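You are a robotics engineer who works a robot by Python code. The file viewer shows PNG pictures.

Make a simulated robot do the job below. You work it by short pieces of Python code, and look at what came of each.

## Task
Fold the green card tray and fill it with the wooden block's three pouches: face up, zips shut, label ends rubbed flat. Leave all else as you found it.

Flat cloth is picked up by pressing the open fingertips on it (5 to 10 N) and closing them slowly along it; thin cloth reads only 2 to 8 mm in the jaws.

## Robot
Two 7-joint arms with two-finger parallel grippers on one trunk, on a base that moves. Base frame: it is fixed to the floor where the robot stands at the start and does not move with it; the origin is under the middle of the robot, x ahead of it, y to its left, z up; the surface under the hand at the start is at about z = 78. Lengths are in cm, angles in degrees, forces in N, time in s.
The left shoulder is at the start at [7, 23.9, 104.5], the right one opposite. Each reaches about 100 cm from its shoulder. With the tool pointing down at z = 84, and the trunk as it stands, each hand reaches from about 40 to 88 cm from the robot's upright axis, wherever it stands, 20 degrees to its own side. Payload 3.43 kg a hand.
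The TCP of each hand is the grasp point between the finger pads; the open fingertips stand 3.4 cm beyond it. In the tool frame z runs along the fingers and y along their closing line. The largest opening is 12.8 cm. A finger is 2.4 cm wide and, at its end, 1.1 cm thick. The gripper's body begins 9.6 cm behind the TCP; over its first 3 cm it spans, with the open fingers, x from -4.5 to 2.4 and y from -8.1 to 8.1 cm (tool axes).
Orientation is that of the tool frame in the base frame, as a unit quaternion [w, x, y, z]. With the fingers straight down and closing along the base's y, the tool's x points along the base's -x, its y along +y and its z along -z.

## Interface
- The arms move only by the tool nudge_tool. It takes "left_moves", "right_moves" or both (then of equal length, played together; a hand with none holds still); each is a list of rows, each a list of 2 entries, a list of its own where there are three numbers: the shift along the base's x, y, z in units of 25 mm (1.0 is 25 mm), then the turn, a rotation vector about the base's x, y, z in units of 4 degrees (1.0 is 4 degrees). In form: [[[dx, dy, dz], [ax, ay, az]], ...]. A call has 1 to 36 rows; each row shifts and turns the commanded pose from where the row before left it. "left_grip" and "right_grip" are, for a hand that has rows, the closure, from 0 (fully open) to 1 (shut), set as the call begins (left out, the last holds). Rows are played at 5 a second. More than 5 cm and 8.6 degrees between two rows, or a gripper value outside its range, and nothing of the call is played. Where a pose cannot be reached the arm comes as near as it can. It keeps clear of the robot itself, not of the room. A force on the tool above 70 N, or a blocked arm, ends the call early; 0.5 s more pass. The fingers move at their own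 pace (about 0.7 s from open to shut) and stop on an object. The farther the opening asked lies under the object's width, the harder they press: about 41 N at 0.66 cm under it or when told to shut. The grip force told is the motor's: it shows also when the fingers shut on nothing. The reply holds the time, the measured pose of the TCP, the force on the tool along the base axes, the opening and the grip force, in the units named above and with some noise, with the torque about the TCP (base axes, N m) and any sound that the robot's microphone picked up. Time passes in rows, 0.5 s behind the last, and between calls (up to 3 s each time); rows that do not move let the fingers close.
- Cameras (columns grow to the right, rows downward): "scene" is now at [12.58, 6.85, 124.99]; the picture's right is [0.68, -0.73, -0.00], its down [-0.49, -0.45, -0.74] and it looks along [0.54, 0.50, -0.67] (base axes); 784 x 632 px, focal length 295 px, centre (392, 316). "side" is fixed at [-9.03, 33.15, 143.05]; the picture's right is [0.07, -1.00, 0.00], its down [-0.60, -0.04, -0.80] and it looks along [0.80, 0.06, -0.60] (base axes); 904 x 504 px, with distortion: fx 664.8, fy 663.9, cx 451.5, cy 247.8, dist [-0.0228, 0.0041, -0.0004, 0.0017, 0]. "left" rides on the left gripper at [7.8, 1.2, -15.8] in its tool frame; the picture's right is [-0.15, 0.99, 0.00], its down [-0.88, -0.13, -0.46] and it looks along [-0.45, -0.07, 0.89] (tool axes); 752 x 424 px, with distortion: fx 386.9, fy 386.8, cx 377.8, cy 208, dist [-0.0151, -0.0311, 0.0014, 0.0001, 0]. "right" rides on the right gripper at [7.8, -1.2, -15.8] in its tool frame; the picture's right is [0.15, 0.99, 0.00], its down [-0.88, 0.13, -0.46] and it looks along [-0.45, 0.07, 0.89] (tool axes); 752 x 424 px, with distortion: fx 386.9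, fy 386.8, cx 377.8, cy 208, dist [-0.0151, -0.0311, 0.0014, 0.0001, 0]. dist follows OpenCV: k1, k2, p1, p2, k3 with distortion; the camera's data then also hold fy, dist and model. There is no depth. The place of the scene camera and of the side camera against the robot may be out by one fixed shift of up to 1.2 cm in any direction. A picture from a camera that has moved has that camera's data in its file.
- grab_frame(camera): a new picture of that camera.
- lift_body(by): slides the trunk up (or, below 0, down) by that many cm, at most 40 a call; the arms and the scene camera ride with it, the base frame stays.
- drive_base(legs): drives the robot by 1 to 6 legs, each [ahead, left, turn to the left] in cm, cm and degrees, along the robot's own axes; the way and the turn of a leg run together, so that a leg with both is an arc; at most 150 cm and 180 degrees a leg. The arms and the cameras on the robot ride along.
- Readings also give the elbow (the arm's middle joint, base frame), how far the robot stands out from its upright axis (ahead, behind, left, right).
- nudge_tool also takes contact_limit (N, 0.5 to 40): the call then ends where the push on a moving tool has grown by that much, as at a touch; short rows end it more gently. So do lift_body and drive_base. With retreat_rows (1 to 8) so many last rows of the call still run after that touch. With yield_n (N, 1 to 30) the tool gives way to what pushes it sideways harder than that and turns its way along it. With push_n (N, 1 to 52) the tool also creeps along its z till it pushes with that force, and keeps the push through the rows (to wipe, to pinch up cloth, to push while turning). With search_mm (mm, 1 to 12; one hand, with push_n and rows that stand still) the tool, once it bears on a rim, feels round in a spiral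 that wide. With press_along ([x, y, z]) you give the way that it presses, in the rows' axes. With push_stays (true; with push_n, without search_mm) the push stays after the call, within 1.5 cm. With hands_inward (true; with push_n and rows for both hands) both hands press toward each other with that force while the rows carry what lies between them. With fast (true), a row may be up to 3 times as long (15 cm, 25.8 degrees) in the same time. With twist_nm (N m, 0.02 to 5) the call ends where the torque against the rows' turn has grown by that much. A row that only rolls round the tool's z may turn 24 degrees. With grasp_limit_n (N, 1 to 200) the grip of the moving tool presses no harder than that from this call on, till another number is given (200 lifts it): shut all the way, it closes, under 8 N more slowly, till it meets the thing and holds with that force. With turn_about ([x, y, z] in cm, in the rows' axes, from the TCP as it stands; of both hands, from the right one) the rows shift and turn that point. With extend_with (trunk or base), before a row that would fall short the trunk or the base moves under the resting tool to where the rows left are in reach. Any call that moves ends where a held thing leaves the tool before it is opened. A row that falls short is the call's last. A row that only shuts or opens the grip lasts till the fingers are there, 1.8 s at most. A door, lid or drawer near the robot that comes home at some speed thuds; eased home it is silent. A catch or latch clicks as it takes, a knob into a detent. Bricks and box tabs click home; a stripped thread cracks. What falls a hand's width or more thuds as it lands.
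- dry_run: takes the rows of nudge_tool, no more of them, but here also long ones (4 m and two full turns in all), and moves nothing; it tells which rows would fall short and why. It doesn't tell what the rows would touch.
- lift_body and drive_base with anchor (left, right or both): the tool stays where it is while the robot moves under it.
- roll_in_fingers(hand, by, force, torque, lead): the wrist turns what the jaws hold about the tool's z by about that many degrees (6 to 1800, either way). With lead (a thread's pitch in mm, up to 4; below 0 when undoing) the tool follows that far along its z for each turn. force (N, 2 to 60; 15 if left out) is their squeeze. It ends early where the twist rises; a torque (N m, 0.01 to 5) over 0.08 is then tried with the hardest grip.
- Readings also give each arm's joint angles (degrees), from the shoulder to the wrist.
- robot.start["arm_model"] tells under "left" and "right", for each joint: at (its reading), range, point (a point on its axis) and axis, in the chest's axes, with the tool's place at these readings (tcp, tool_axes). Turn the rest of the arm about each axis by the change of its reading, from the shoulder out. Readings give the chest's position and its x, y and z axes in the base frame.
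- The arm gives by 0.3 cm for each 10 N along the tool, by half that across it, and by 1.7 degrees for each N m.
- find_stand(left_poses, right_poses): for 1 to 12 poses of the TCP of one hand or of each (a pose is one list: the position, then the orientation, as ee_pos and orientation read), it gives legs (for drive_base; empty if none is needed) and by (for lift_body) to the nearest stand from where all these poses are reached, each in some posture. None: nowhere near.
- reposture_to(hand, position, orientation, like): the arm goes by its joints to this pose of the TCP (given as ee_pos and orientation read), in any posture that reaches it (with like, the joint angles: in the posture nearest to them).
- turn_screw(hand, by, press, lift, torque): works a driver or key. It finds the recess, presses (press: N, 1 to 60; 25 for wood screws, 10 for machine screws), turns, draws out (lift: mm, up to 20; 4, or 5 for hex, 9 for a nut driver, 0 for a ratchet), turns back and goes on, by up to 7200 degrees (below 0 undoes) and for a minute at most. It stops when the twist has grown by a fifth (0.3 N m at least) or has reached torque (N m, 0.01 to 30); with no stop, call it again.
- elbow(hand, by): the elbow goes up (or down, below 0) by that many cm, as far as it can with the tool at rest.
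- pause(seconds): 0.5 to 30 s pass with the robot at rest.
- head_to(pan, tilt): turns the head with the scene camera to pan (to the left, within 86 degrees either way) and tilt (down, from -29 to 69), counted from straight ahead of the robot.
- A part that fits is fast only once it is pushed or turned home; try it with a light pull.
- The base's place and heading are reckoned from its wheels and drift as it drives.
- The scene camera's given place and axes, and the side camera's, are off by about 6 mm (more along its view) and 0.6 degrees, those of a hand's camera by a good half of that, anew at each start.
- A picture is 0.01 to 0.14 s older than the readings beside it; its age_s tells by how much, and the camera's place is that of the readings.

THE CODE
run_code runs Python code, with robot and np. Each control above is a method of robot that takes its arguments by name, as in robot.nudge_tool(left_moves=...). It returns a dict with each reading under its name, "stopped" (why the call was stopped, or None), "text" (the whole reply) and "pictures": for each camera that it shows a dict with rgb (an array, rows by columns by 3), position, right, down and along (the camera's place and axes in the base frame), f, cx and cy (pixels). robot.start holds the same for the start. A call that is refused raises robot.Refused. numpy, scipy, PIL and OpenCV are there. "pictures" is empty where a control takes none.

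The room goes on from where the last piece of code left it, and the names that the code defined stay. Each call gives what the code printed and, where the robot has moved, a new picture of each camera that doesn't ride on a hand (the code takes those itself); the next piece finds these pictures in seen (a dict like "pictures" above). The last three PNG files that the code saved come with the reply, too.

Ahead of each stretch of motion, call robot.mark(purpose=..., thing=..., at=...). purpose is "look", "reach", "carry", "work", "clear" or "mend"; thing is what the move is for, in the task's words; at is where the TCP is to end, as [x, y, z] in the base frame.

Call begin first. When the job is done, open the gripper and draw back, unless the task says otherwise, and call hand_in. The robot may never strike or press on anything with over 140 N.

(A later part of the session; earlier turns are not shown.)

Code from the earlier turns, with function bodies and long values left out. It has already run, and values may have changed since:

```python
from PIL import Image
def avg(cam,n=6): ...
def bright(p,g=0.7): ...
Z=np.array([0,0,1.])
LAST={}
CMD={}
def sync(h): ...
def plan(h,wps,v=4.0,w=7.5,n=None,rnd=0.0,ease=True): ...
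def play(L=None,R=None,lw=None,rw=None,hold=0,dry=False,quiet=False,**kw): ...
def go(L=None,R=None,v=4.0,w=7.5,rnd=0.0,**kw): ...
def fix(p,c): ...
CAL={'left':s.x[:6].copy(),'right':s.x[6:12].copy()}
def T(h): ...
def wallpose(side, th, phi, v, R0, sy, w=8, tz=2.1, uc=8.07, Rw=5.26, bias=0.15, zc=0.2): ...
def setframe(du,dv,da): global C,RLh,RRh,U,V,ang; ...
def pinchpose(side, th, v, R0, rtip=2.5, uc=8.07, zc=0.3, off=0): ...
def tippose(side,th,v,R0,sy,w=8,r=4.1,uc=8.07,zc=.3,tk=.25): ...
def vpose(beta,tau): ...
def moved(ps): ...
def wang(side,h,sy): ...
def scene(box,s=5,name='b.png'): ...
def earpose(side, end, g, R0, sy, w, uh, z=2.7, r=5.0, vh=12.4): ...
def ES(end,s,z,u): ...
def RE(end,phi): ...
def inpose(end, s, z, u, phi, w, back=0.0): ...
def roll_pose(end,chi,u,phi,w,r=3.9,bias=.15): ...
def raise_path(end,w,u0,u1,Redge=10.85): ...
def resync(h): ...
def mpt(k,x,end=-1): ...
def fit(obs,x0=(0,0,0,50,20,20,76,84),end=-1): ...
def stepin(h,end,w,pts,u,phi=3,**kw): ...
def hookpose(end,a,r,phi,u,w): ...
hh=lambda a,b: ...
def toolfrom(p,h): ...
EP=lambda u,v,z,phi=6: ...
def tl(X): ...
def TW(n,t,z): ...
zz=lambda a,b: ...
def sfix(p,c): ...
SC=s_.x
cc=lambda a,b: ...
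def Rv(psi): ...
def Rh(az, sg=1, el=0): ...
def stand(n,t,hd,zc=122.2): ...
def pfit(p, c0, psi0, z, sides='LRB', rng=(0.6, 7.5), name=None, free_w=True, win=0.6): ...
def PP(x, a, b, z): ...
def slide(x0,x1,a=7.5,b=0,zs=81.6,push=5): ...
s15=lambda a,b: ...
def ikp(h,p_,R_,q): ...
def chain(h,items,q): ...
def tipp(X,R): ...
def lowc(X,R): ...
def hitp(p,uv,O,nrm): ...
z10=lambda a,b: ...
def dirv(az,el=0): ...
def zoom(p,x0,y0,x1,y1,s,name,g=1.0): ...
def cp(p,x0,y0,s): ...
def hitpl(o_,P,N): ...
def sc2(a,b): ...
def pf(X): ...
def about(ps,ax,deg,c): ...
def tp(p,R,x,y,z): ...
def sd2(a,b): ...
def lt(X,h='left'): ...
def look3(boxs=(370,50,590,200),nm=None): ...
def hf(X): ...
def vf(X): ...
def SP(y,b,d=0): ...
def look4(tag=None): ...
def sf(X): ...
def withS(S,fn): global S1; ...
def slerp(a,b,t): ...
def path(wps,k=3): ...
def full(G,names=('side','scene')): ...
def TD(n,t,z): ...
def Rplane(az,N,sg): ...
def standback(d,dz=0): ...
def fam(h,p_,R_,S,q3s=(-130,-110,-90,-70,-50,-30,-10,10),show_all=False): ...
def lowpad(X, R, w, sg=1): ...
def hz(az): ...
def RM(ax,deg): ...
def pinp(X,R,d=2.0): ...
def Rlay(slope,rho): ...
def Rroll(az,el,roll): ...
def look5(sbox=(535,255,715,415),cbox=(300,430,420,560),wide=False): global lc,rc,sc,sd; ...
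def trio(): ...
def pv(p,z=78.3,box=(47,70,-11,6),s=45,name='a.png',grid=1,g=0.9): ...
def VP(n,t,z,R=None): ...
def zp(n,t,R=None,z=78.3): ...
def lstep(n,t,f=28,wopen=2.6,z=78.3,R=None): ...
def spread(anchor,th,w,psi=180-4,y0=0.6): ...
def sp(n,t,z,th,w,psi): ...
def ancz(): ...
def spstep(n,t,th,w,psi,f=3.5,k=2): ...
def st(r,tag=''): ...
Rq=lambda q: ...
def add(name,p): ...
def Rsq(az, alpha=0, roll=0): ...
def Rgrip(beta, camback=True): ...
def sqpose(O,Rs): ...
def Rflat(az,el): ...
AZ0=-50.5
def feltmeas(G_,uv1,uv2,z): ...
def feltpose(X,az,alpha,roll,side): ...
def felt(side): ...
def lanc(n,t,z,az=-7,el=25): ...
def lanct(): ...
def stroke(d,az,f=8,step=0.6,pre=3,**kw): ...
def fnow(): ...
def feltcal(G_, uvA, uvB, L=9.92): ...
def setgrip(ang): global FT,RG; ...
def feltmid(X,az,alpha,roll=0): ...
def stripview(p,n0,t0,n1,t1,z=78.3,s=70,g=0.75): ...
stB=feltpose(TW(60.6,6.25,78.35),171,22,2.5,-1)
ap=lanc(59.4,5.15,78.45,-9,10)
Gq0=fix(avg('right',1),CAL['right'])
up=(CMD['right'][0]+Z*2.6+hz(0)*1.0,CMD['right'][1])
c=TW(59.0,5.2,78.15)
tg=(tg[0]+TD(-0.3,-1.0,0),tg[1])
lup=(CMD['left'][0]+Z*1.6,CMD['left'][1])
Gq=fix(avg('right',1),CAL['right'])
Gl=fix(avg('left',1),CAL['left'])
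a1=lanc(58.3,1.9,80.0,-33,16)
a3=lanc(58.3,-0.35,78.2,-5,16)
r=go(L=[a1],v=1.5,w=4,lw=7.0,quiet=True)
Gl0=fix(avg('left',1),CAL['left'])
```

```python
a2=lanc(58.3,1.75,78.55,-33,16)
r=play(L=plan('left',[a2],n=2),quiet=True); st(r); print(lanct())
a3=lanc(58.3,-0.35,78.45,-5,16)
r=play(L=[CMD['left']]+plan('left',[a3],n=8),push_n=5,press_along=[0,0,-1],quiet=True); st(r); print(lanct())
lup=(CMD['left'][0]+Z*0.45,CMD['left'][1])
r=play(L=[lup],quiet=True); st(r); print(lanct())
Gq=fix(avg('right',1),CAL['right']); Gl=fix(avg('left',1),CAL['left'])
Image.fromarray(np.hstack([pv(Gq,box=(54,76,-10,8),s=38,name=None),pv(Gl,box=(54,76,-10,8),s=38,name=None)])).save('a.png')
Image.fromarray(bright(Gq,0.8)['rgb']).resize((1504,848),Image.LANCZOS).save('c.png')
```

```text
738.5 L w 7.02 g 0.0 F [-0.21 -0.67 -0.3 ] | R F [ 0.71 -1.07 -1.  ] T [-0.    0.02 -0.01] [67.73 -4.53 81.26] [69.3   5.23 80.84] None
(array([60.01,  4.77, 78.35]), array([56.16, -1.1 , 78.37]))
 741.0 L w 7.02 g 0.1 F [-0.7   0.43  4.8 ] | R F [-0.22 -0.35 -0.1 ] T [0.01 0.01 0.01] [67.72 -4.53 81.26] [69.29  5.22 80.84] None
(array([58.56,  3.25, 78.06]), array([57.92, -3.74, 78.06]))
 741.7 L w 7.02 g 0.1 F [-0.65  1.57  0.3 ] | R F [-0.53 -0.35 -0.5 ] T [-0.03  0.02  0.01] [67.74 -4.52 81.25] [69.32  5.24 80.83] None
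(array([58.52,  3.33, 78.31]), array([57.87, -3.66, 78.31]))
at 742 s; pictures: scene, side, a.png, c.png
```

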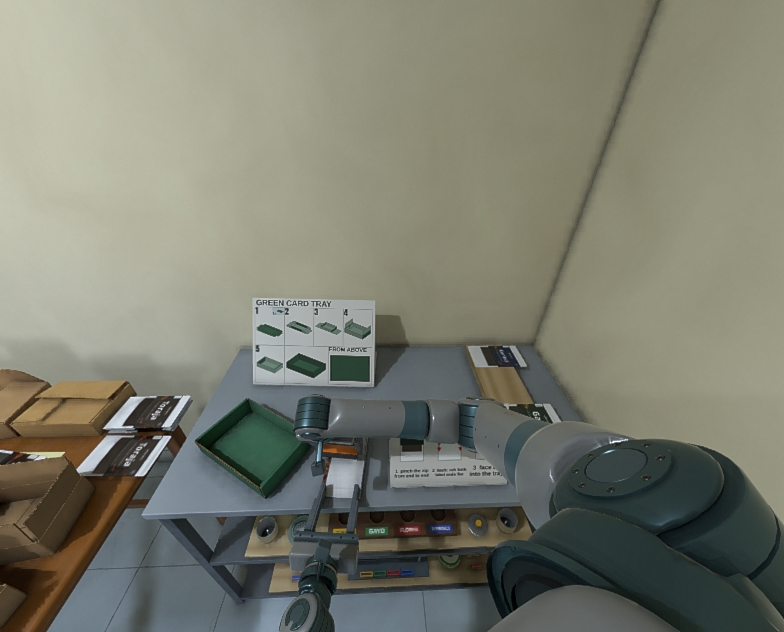

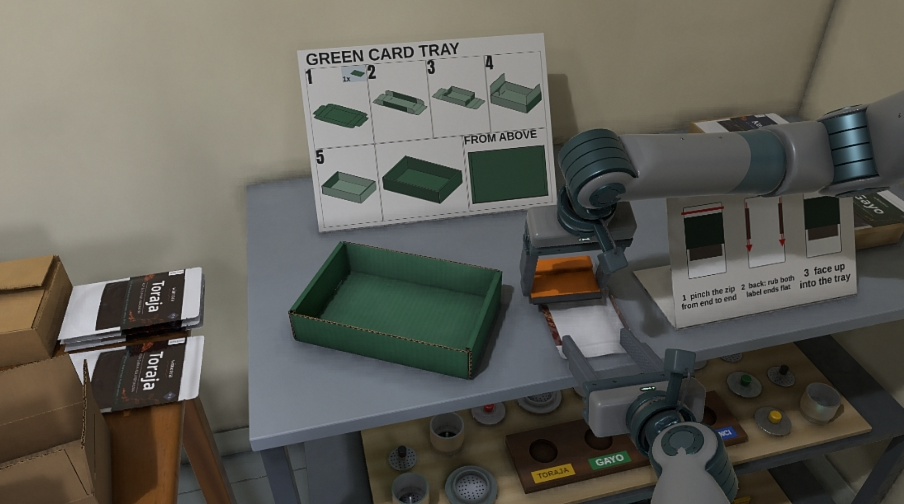

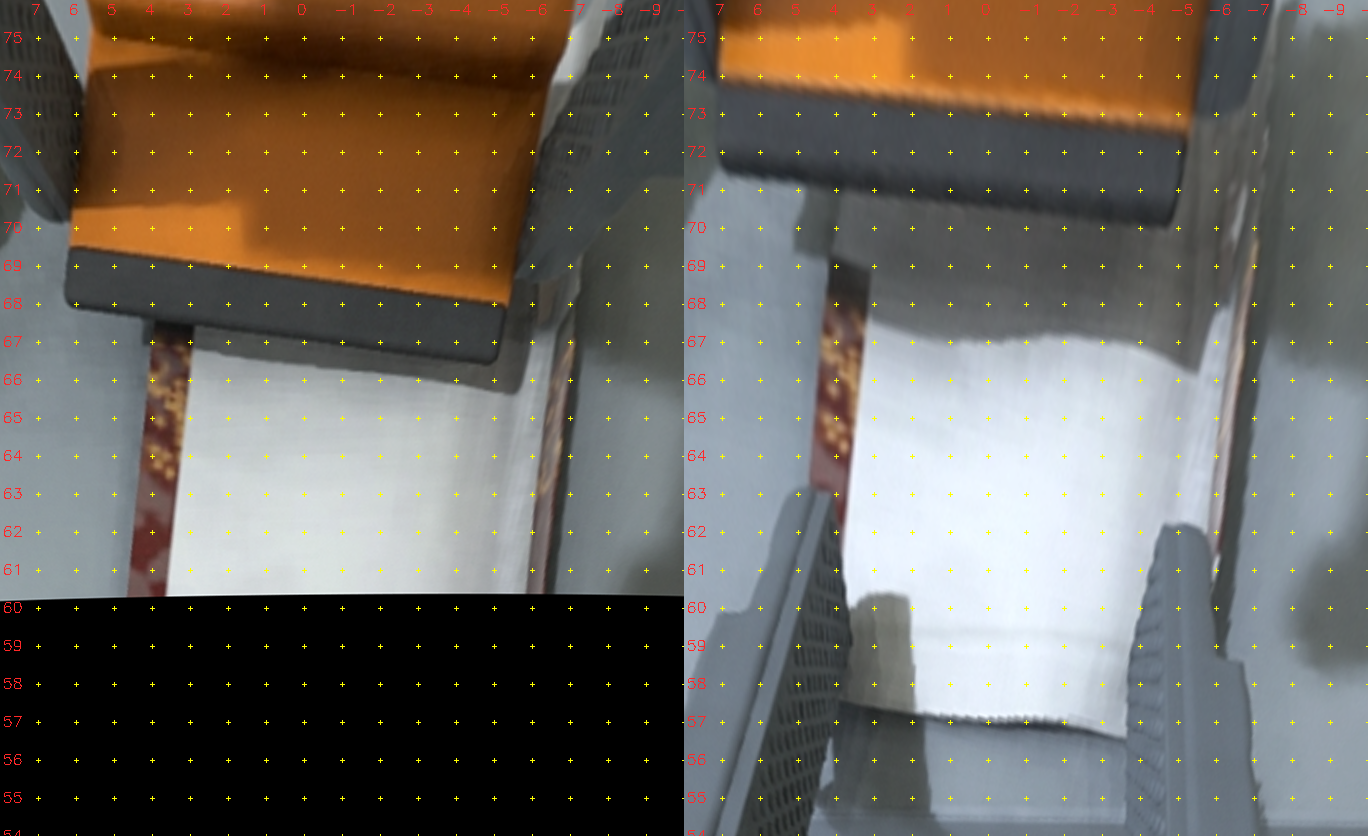

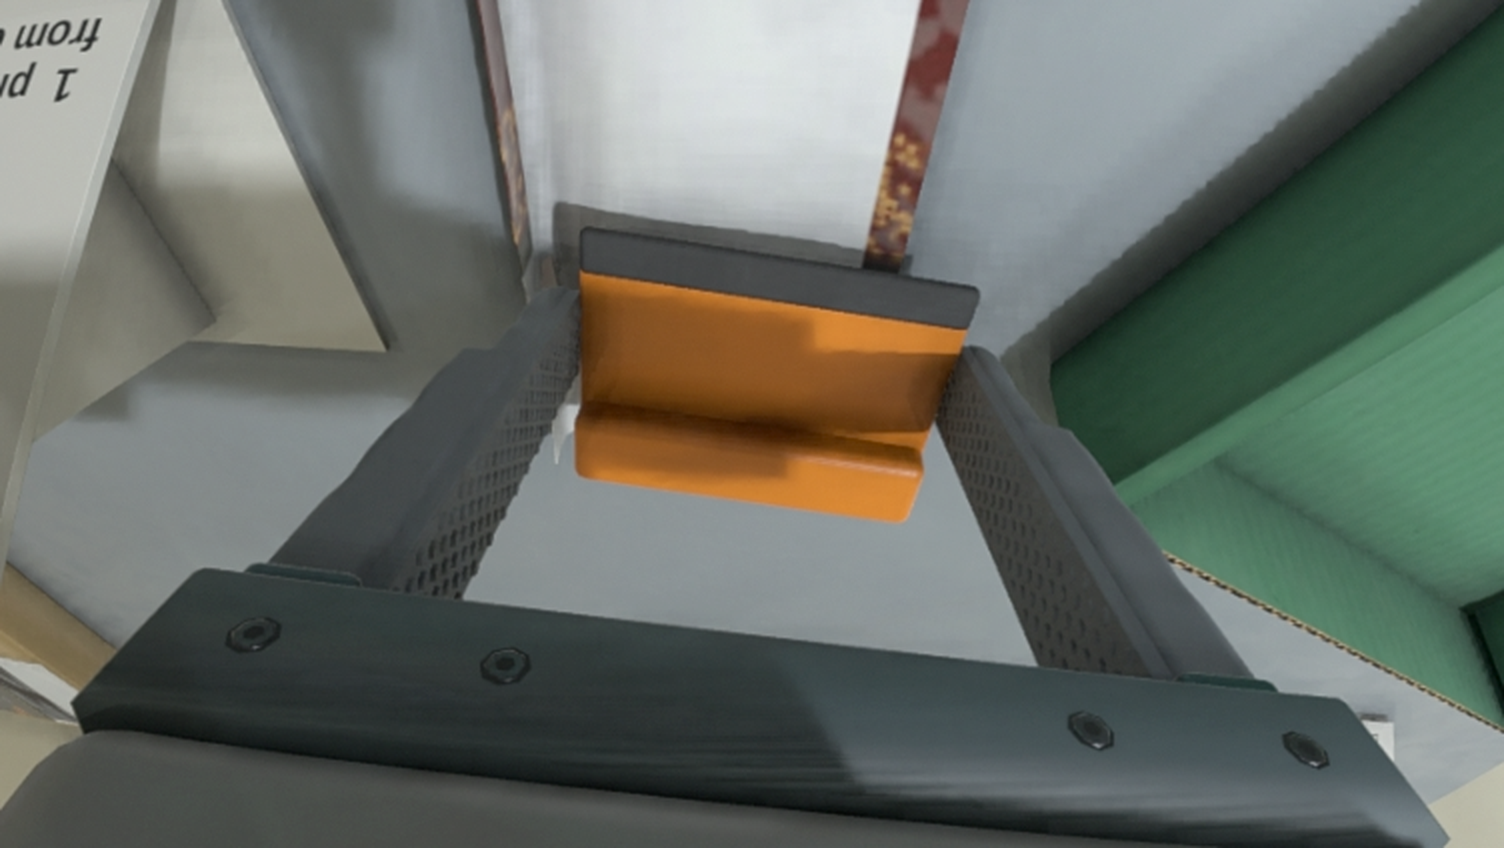

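```python
def lsp(n,t,z,w,roll,az=-5,el=16):
    # left anchor pose with the B (left) fingertip's lower edge centre at (n,t,z)
    R_=RM(hz(az),-roll)@Rflat(az,el); sy=1 if tl(R_[:,1])[1]>0 else -1
    return tipp(TW(n,t,z)+R_[:,0]*1.2-sy*R_[:,1]*(w/2+0.55),R_)
print([tl(x[0]+x[1]@np.array([-1.2,s*3.5,3.4])) for x in [lsp(58.5,3.8,78.3,7,3)] for s in (-1,1)])
robot.mark(purpose='mend',thing='pouch, lay its raised edge flat',at=list(map(float,lsp(58.5,4,78.3,9.1,0)[0])))
r=play(L=[lsp(58.5,3.8,78.3,7,3)]*2,push_n=3.5,press_along=[0,0,-1],quiet=True); st(r); print(lanct())
zb=lanct()[0][2]+0.2
r=play(L=[lsp(58.5,3.9,zb,8.1,3)]*2,lw=8.1,push_n=3.5,press_along=[0,0,-1],quiet=True); st(r); print(lanct())
r=play(L=[lsp(58.5,4.0,zb,9.2,2.5),lsp(58.5,4.0,zb,9.2,1.2),lsp(58.5,4.0,zb,9.2,0)],lw=9.2,push_n=3.5,press_along=[0,0,-1],quiet=True); st(r); print(lanct())
Gq=fix(avg('right',1),CAL['right']); Gl=fix(avg('left',1),CAL['left'])
Image.fromarray(np.hstack([pv(Gq,box=(54,76,-10,8),s=38,name=None),pv(Gl,box=(54,76,-10,8),s=38,name=None)])).save('a.png')
```

```text
[array([58.45,  3.25, 78.33]), array([57.84, -3.71, 78.7 ])]
 743.0 L w 7.01 g 0.1 F [-0.84 -1.62  3.5 ] | R F [-1.17 -0.04 -0.5 ] T [0.02 0.   0.01] [67.71 -4.54 81.28] [69.28  5.22 80.86] None
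(array([58.46,  3.27, 78.15]), array([57.86, -3.71, 78.51]))
 743.9 L w 8.13 g 0.1 F [-0.61  0.72  2.8 ] | R F [0.18 0.57 0.3 ] T [-0.    0.03 -0.02] [67.73 -4.49 81.25] [69.3   5.26 80.83] None
(array([58.53,  3.32, 78.18]), array([57.84, -4.77, 78.62]))
 745.0 L w 9.19 g 0.0 F [0.32 0.   1.6 ] | R F [-0.38 -0.19 -0.4 ] T [-0.01  0.03 -0.02] [67.73 -4.53 81.26] [69.3   5.23 80.84] None
(array([58.24,  3.37, 78.07]), array([57.44, -5.79, 78.07]))
at 745 s; pictures: scene, side, a.png
```

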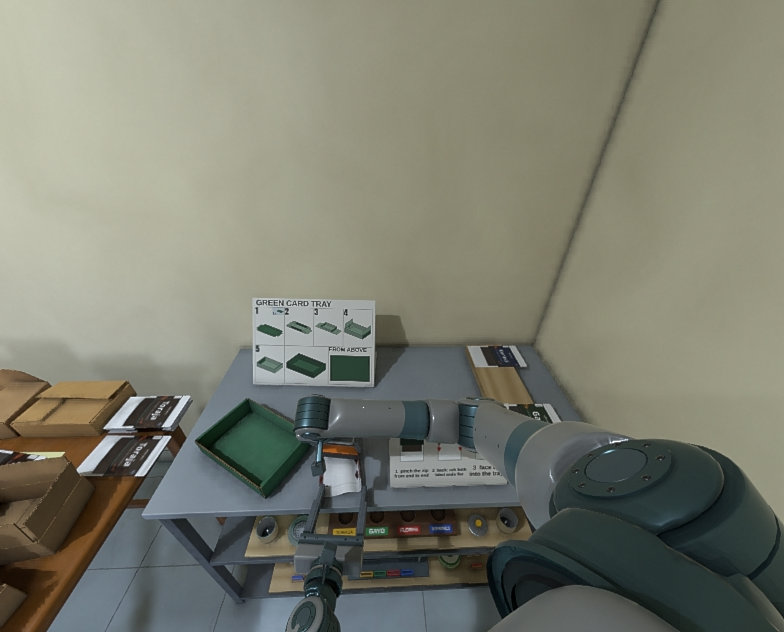

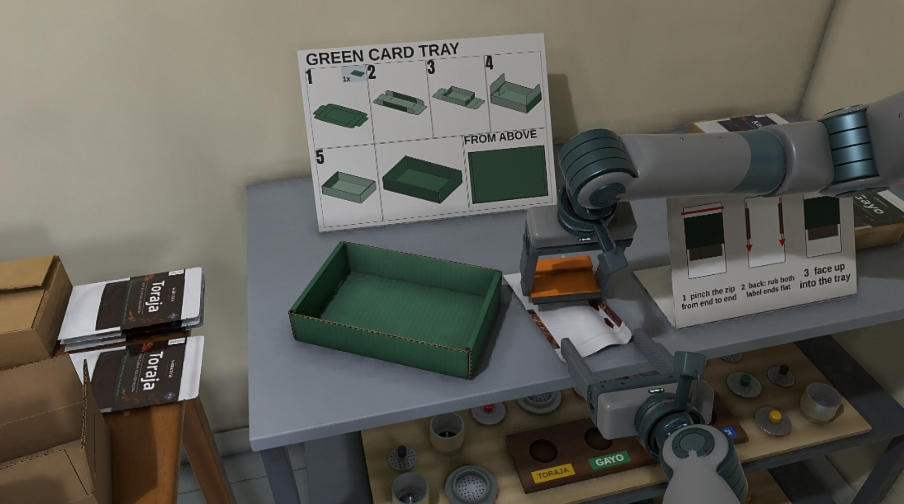

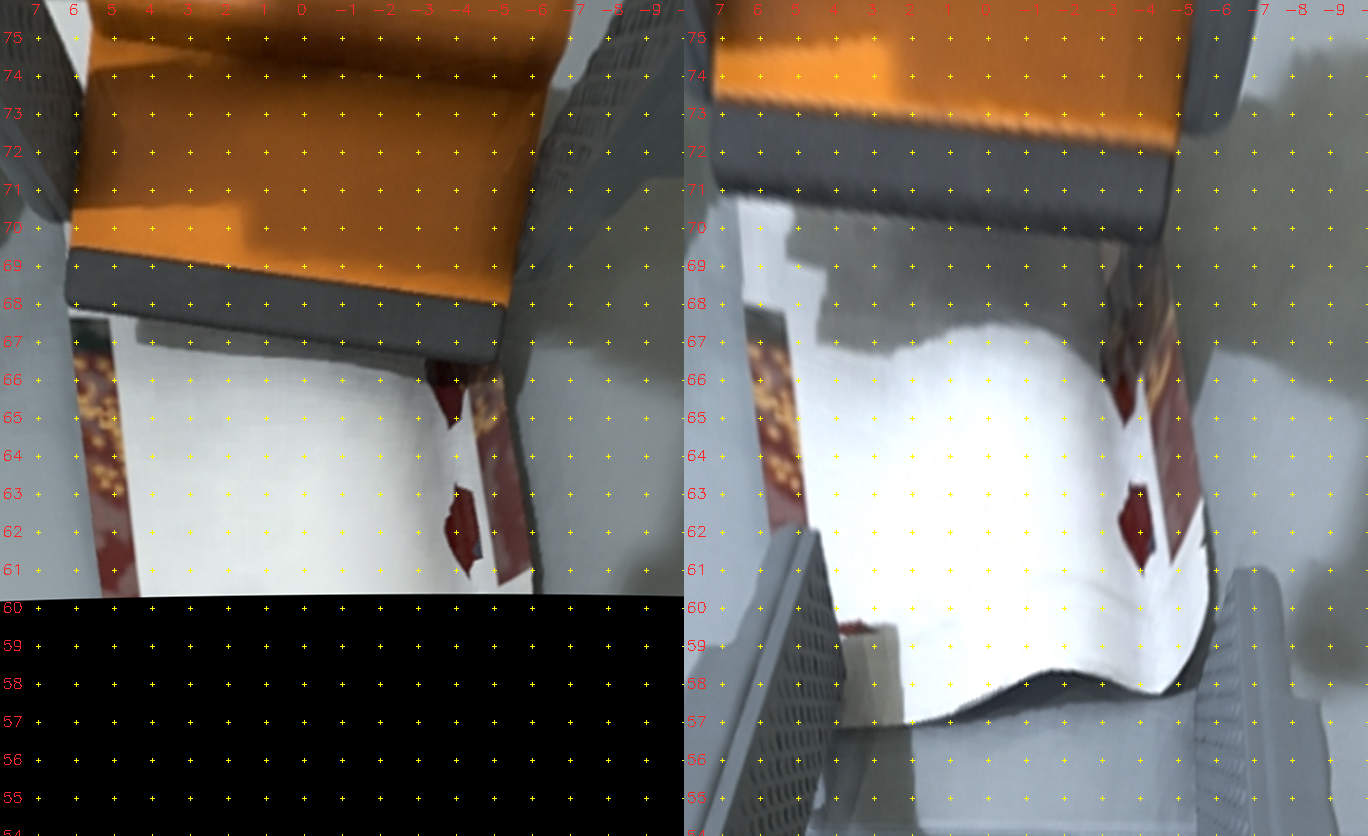

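```python
GP=np.array([0.0,3.25]); GR=3.05
m,ang,Ln=feltcal(Gq,(580/2,226/2),(981/2,287/2)); print(m,ang,Ln)
def homepose(lean,dz=0,az=AZ0):
    R_=Rsq(az,lean)@Rgrip(0,False); return tipp(TW(91.7,-21.7,78.5+dz)-hz(az)*3.0,R_)
hp=homepose(10)
back=[(CMD['right'][0]+Z*2.5,CMD['right'][1]),tipp(TW(73,-1,87),Rsq(-160,15)@Rgrip(0,False)),tipp(TW(79,-4,87),Rsq(-110,8)@Rgrip(0,False)),tipp(TW(86,-14,84),Rsq(-60,8)@Rgrip(0,False)),homepose(10,1.2)]
sync('left'); Lw=[(CMD['left'][0]+Z*1.8,CMD['left'][1])]
go(R=back+[hp],v=3.5,w=7,rnd=3,dry=True)
chain('right',path([CMD['right']]+back+[hp],1),np.array(LAST['right_joint angles']))
```

```text
[3.01 0.07 2.73] -9.8389407818393 10.001491166375368
every row is in reach
0.1      [ 54.  37. -80. 106.  41. -95. 111.] e 0.00 mg 19 elbow [ 63. -30. 113.] wrist [ 59.   3. 109.]
1.1      [ 59.  47. -79. 106.  52. -79.  75.] e 0.00 mg 35 elbow [ 65. -37. 118.] wrist [ 66.  -3. 113.]
2.1      [ 62.  50. -78.  89.  72. -72.   4.] e 0.00 mg 42 elbow [ 65. -38. 121.] wrist [ 78.  -8. 114.]
3.1      [ 60.  52. -76.  68.  85. -72. -72.] e 0.00 mg 42 elbow [ 65. -40. 120.] wrist [ 88. -17. 111.]
4.1      [  58.   48.  -73.   48.   90.  -72. -100.] e 0.00 mg 42 elbow [ 65. -38. 118.] wrist [ 93. -23. 106.]
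5.1      [  57.   47.  -73.   46.   90.  -71. -101.] e 0.00 mg 43 elbow [ 65. -37. 118.] wrist [ 93. -23. 105.]
at 745 s; pictures: scene, side
```

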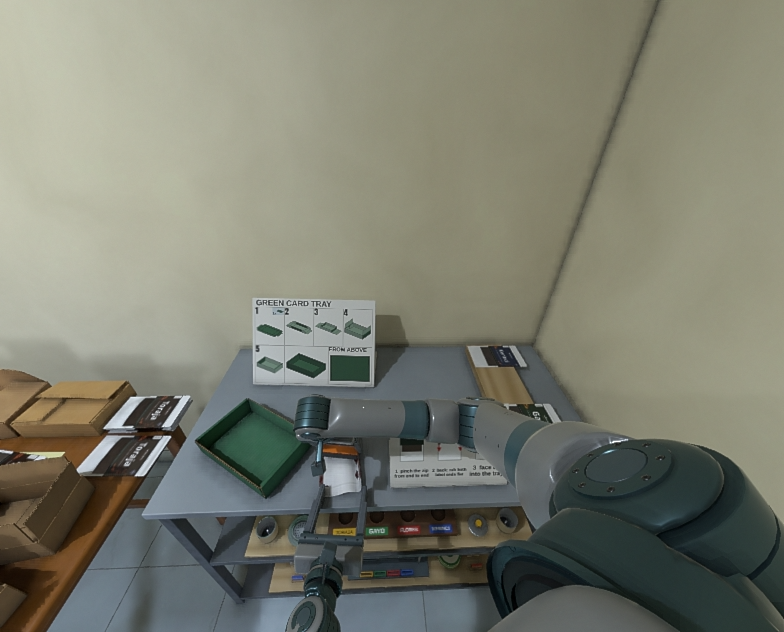

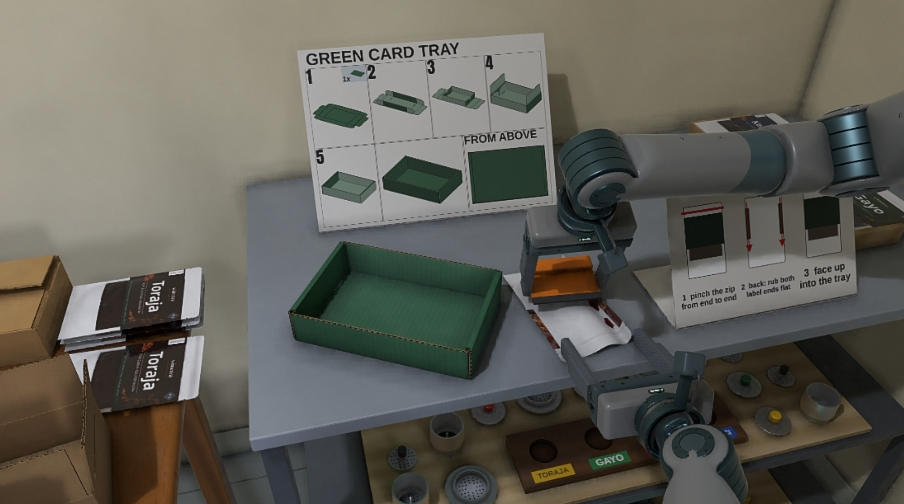

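```python
robot.mark(purpose='carry',thing='squeegee back to its place',at=list(map(float,hp[0])))
Rp=plan('right',back,v=3.5,w=7,rnd=3); Lp=plan('left',Lw,n=3)
r=play(L=Lp,R=Rp,quiet=True); st(r)
r=play(R=plan('right',[homepose(10,-0.3)],n=4),contact_limit=3,quiet=True); st(r)
Gq=fix(avg('right',1),CAL['right'])
Image.fromarray(bright(Gq,0.8)['rgb']).resize((1504,848),Image.LANCZOS).save('c.png')
Gl=fix(avg('left',1),CAL['left']); pv(Gl,box=(54,80,-11,10),s=34)
```

```text
750.9 L w 9.19 g 0.1 F [-0.76  0.24  0.2 ] | R F [-0.1   0.03  0.8 ] T [ 0.    0.   -0.02] [ 93.96 -16.21  79.68] [ 86.31 -22.47  79.6 ] None
 752.4 L w 9.19 g 0.0 F [0.59 0.54 0.7 ] | R F [ 0.78  1.12 -0.4 ] T [-0.03  0.01  0.  ] [ 93.91 -16.37  78.23] [ 86.25 -22.63  78.18] stopped in row 4 (right hand): the force on the tool changed
at 752 s; pictures: scene, side, c.png, a.png
```

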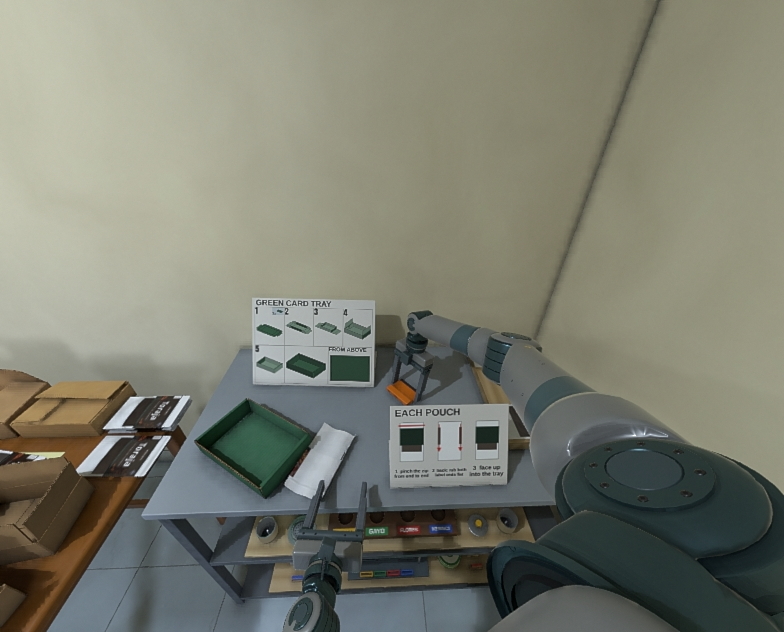

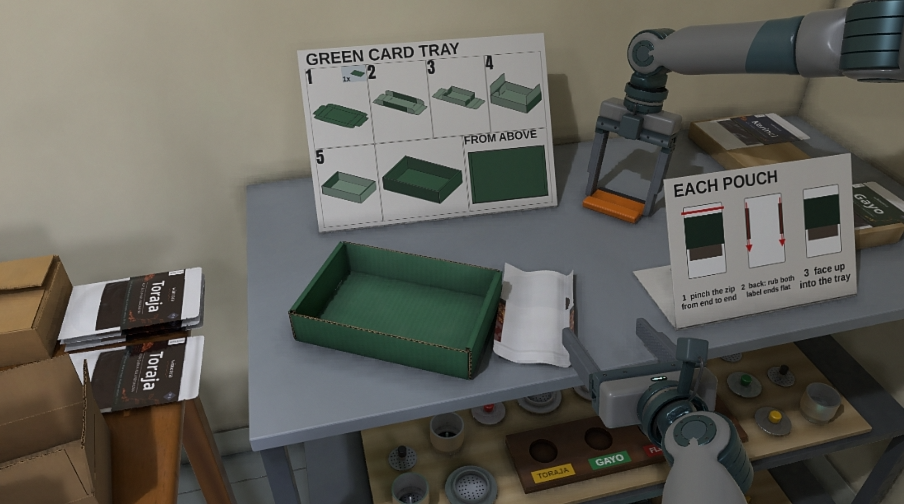

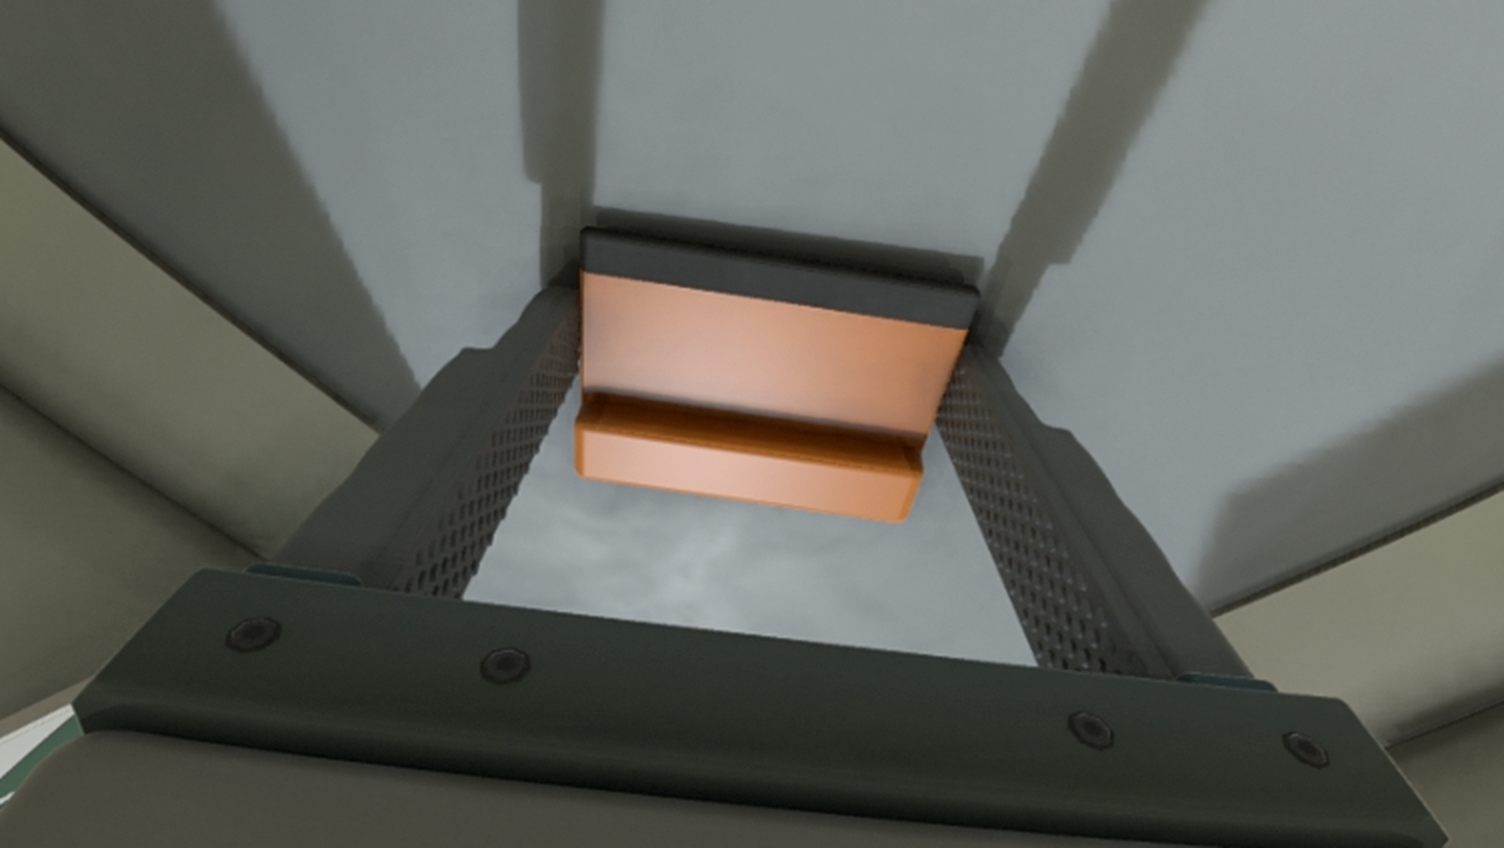

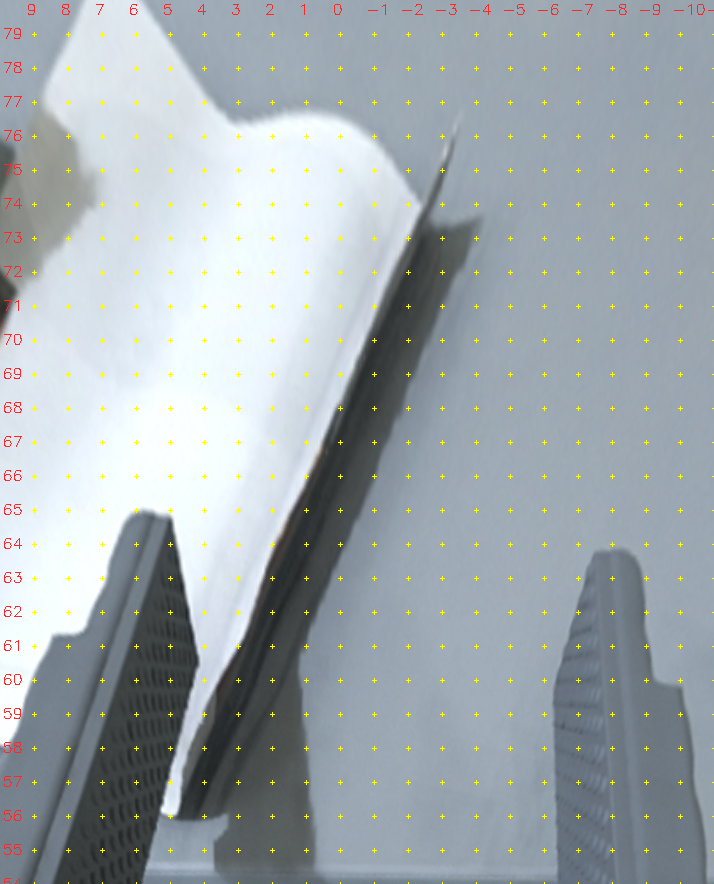

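```python
Gs=sfix(avg('scene',3),SC); Gd=avg('side',3)
A1=pv(Gs,box=(52,80,-8,20),s=26,name=None,grid=2); A2=pv(Gd,box=(52,80,-8,20),s=26,name=None,grid=2)
Image.fromarray(np.hstack([A1,A2])).save('a.png')
zoom(Gd,470,245,620,385,8,'b.png',0.9)
Image.fromarray(bright(fix(avg('left',2),CAL['left']),0.8)['rgb']).resize((1504,848),Image.LANCZOS).save('c.png')
```

```text
at 752 s; pictures: a.png, b.png, c.png
```

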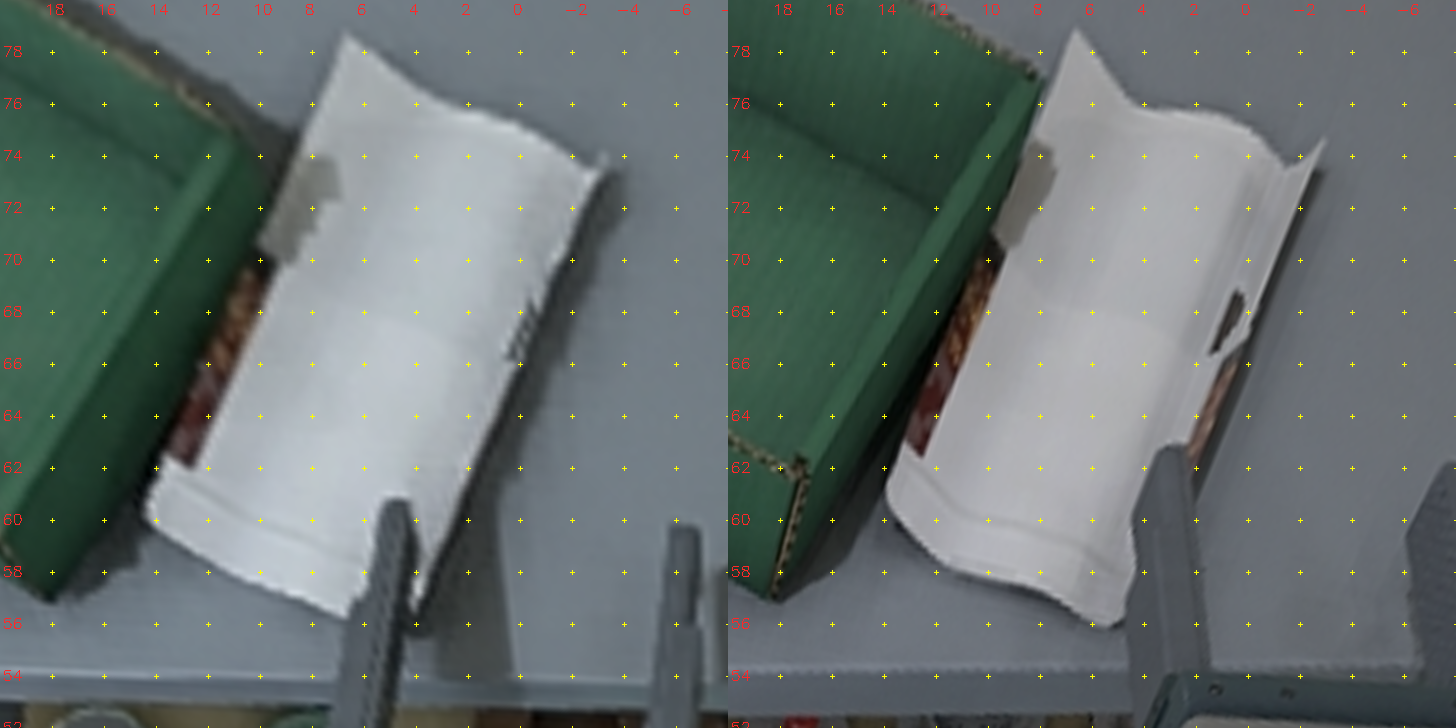

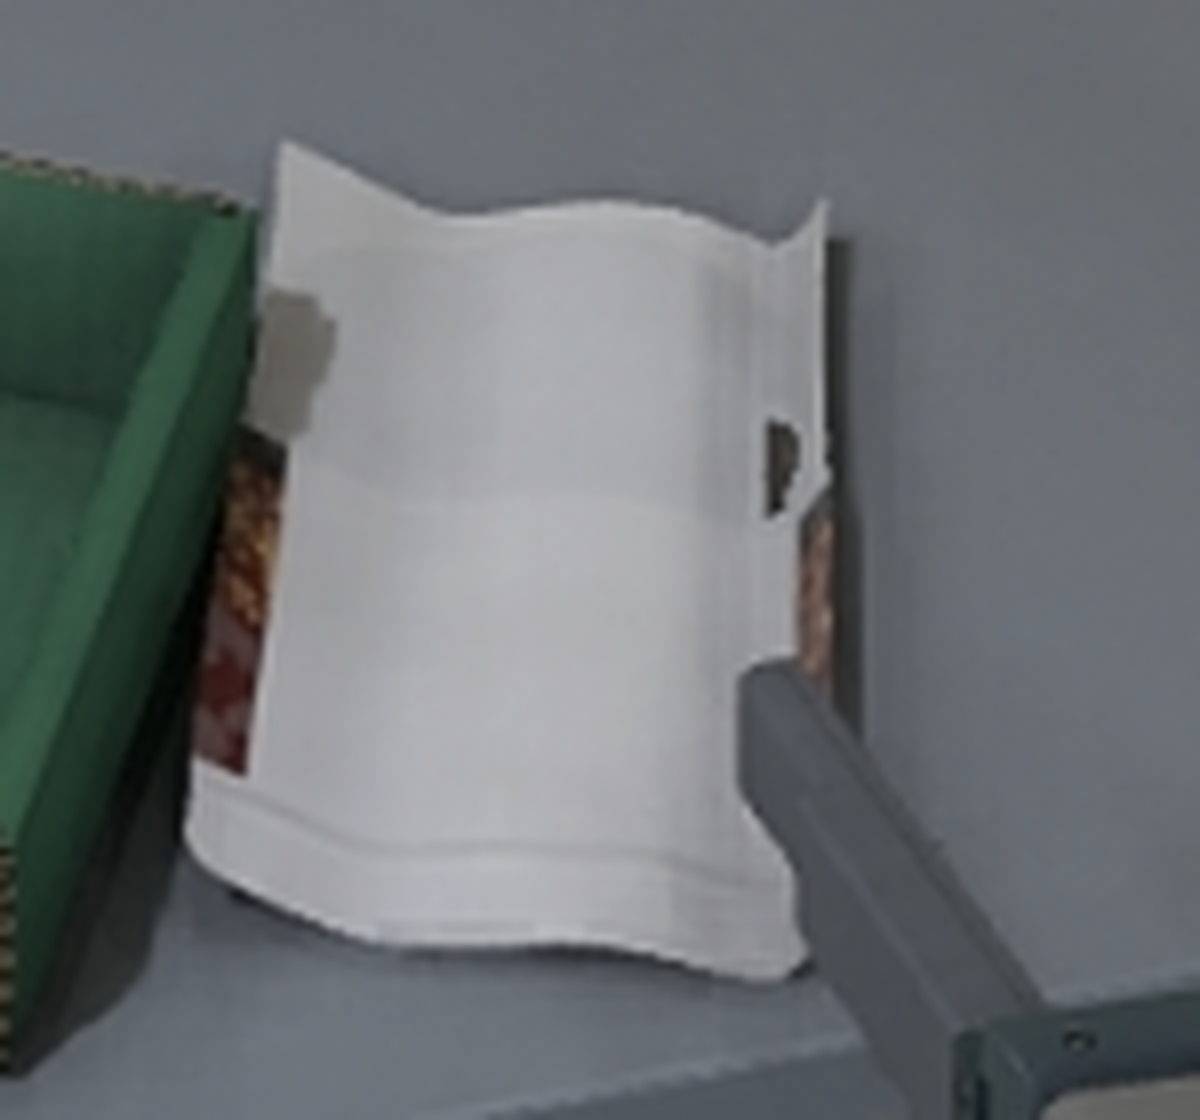

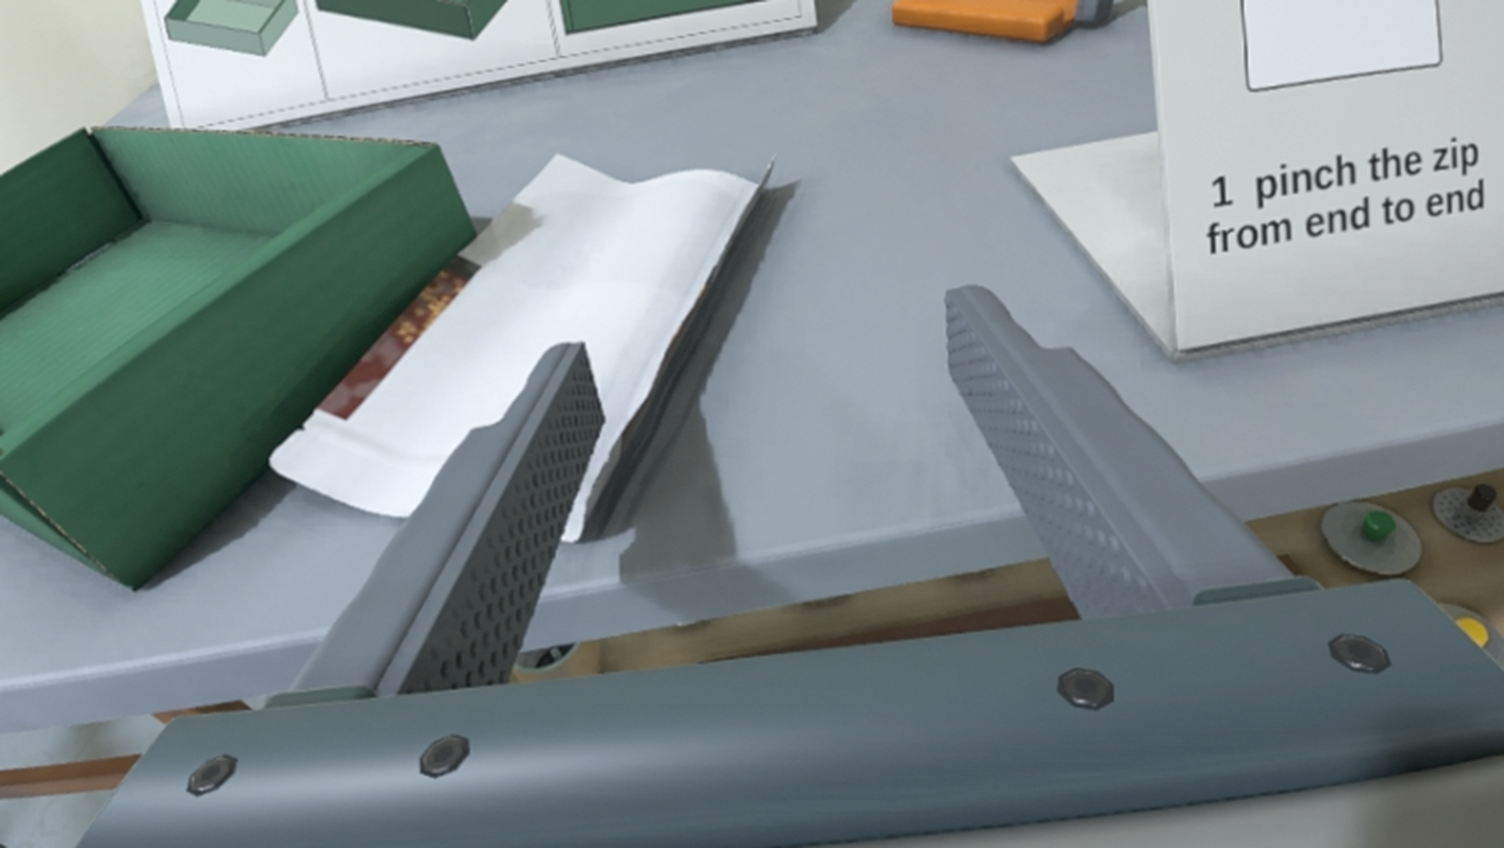

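```python
sync('right')
robot.mark(purpose='clear',thing='squeegee',at=list(map(float,CMD['right'][0]+Z*4)))
r=play(R=[CMD['right']]*1+plan('right',[(CMD['right'][0]+Z*3.0,CMD['right'][1])],n=2),rw=11.6,quiet=True); st(r)
Rr=Rv(180-22.7)
hv=VP(62.1,7.0,81.8,Rr)
Lw=[lanc(55.0,-0.8,80.8,-4,16)]
robot.mark(purpose='mend',thing='pouch, bring it back to the free strip of table',at=list(map(float,hv[0])))
Rw=[tipp(TW(82,-8,86),slerp(CMD['right'],hv,0.5)[1]),VP(68,3,85,Rr),hv]
r=play(L=plan('left',Lw,n=4),R=plan('right',Rw,v=3.5,w=7,rnd=4),rw=6.6,quiet=True); st(r); print(r['right_joint angles'])
Gq=fix(avg('right',2),CAL['right'])
pv(Gq,box=(53,73,-3,17),s=42)
zoom(avg('side',2),560,170,680,240,8,'b.png',0.9)
```

```text
754.4 L w 9.19 g 0.2 F [ 0.31  0.95 -0.1 ] | R F [0.69 0.2  0.7 ] T [ 0.01 -0.   -0.02] [ 94.46 -15.67  81.25] [ 85.6  -23.1   81.18] None
 758.2 L w 9.19 g 0.2 F [-0.03 -0.41  0.9 ] | R F [-0.1   0.66  0.2 ] T [-0.   -0.01  0.  ] [63.11 10.08 82.01] [60.61  4.02 81.97] None
[51.9, 32.0, -73.5, 97.7, 57.7, -88.6, -61.5]
at 758 s; pictures: scene, side, a.png, b.png
```

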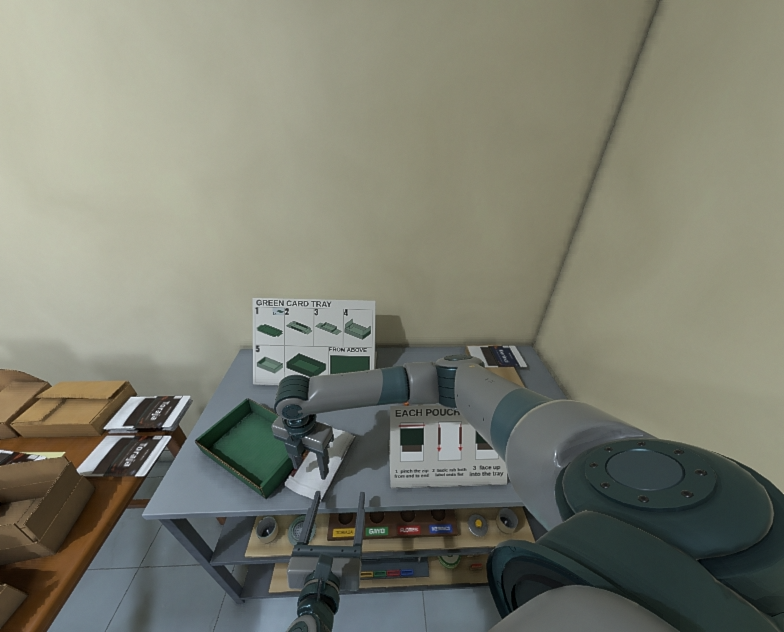

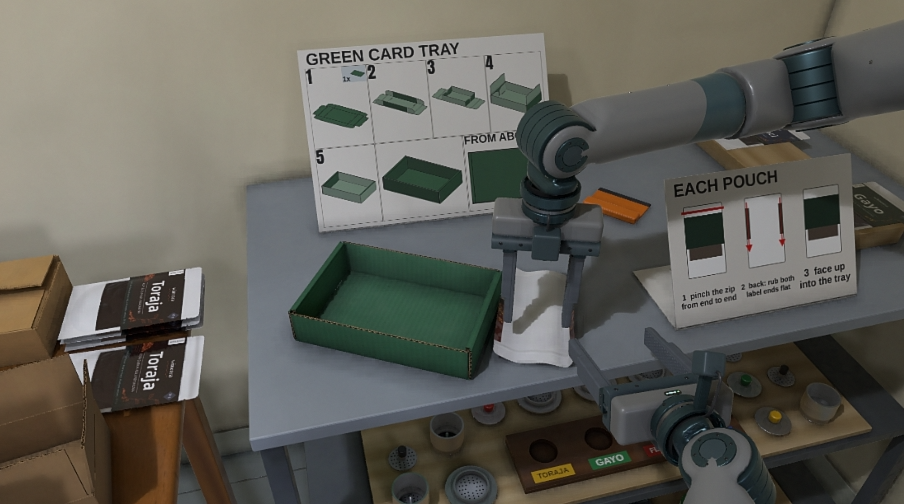

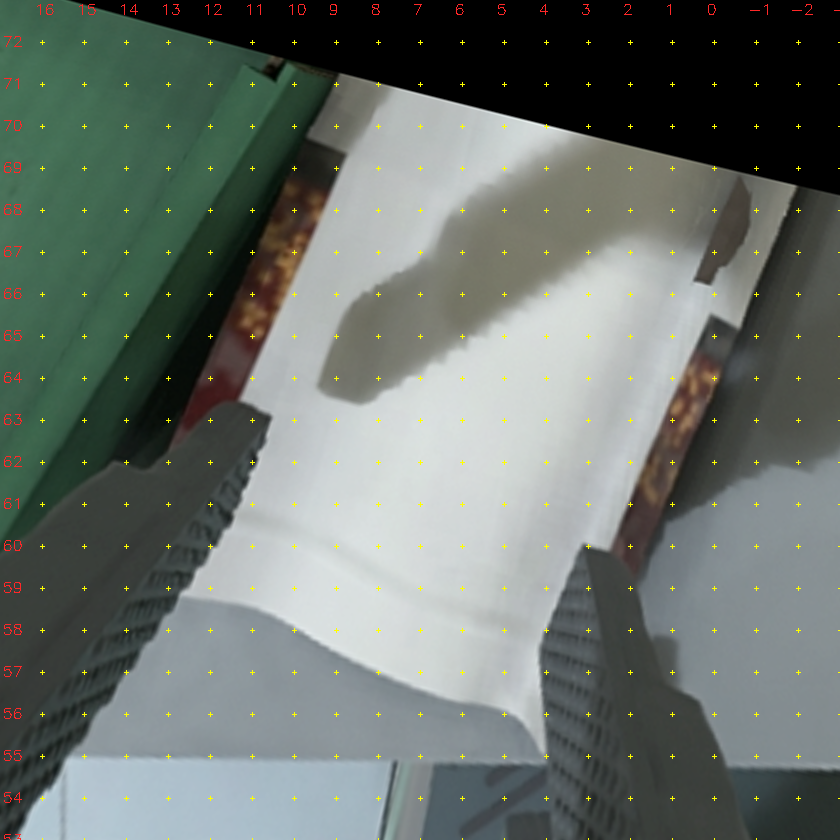

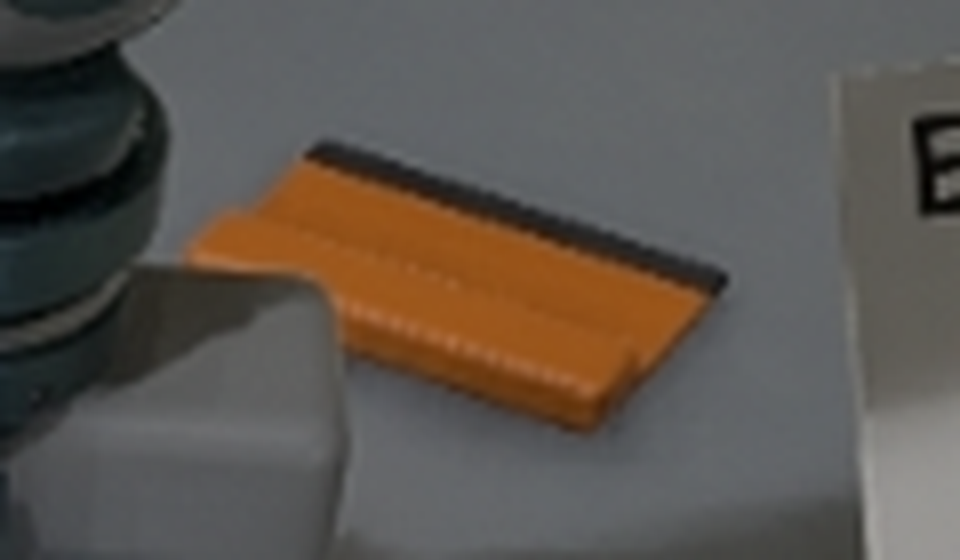

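```python
l1=VP(62.35,7.25,78.45,Rr); R177=Rv(177)
r=go(R=[l1],v=1.2,quiet=True); st(r)
tg=VP(62.1,-0.05,78.45,R177)
r=play(R=[CMD['right']]+plan('right',[tg],n=8),push_n=3.5,quiet=True); st(r)
Gq=fix(avg('right',1),CAL['right']); Gl=fix(avg('left',1),CAL['left'])
Image.fromarray(np.hstack([pv(Gq,box=(54,74,-10,8),s=40,name=None),pv(Gl,box=(54,74,-10,8),s=40,name=None)])).save('a.png')
```

```text
759.5 L w 9.19 g 0.1 F [ 0.54 -0.59  0.4 ] | R F [-1.27  0.3   0.3 ] T [ 0.02 -0.02  0.04] [63.38 10.44 78.63] [60.88  4.38 78.57] None
 762.0 L w 9.19 g 0.2 F [-0.16  0.47  0.  ] | R F [-0.65  1.26  4.4 ] T [-0.05  0.03 -0.05] [61.98  3.4  78.18] [61.68 -3.18 78.14] None
at 763 s; pictures: scene, side, a.png
```

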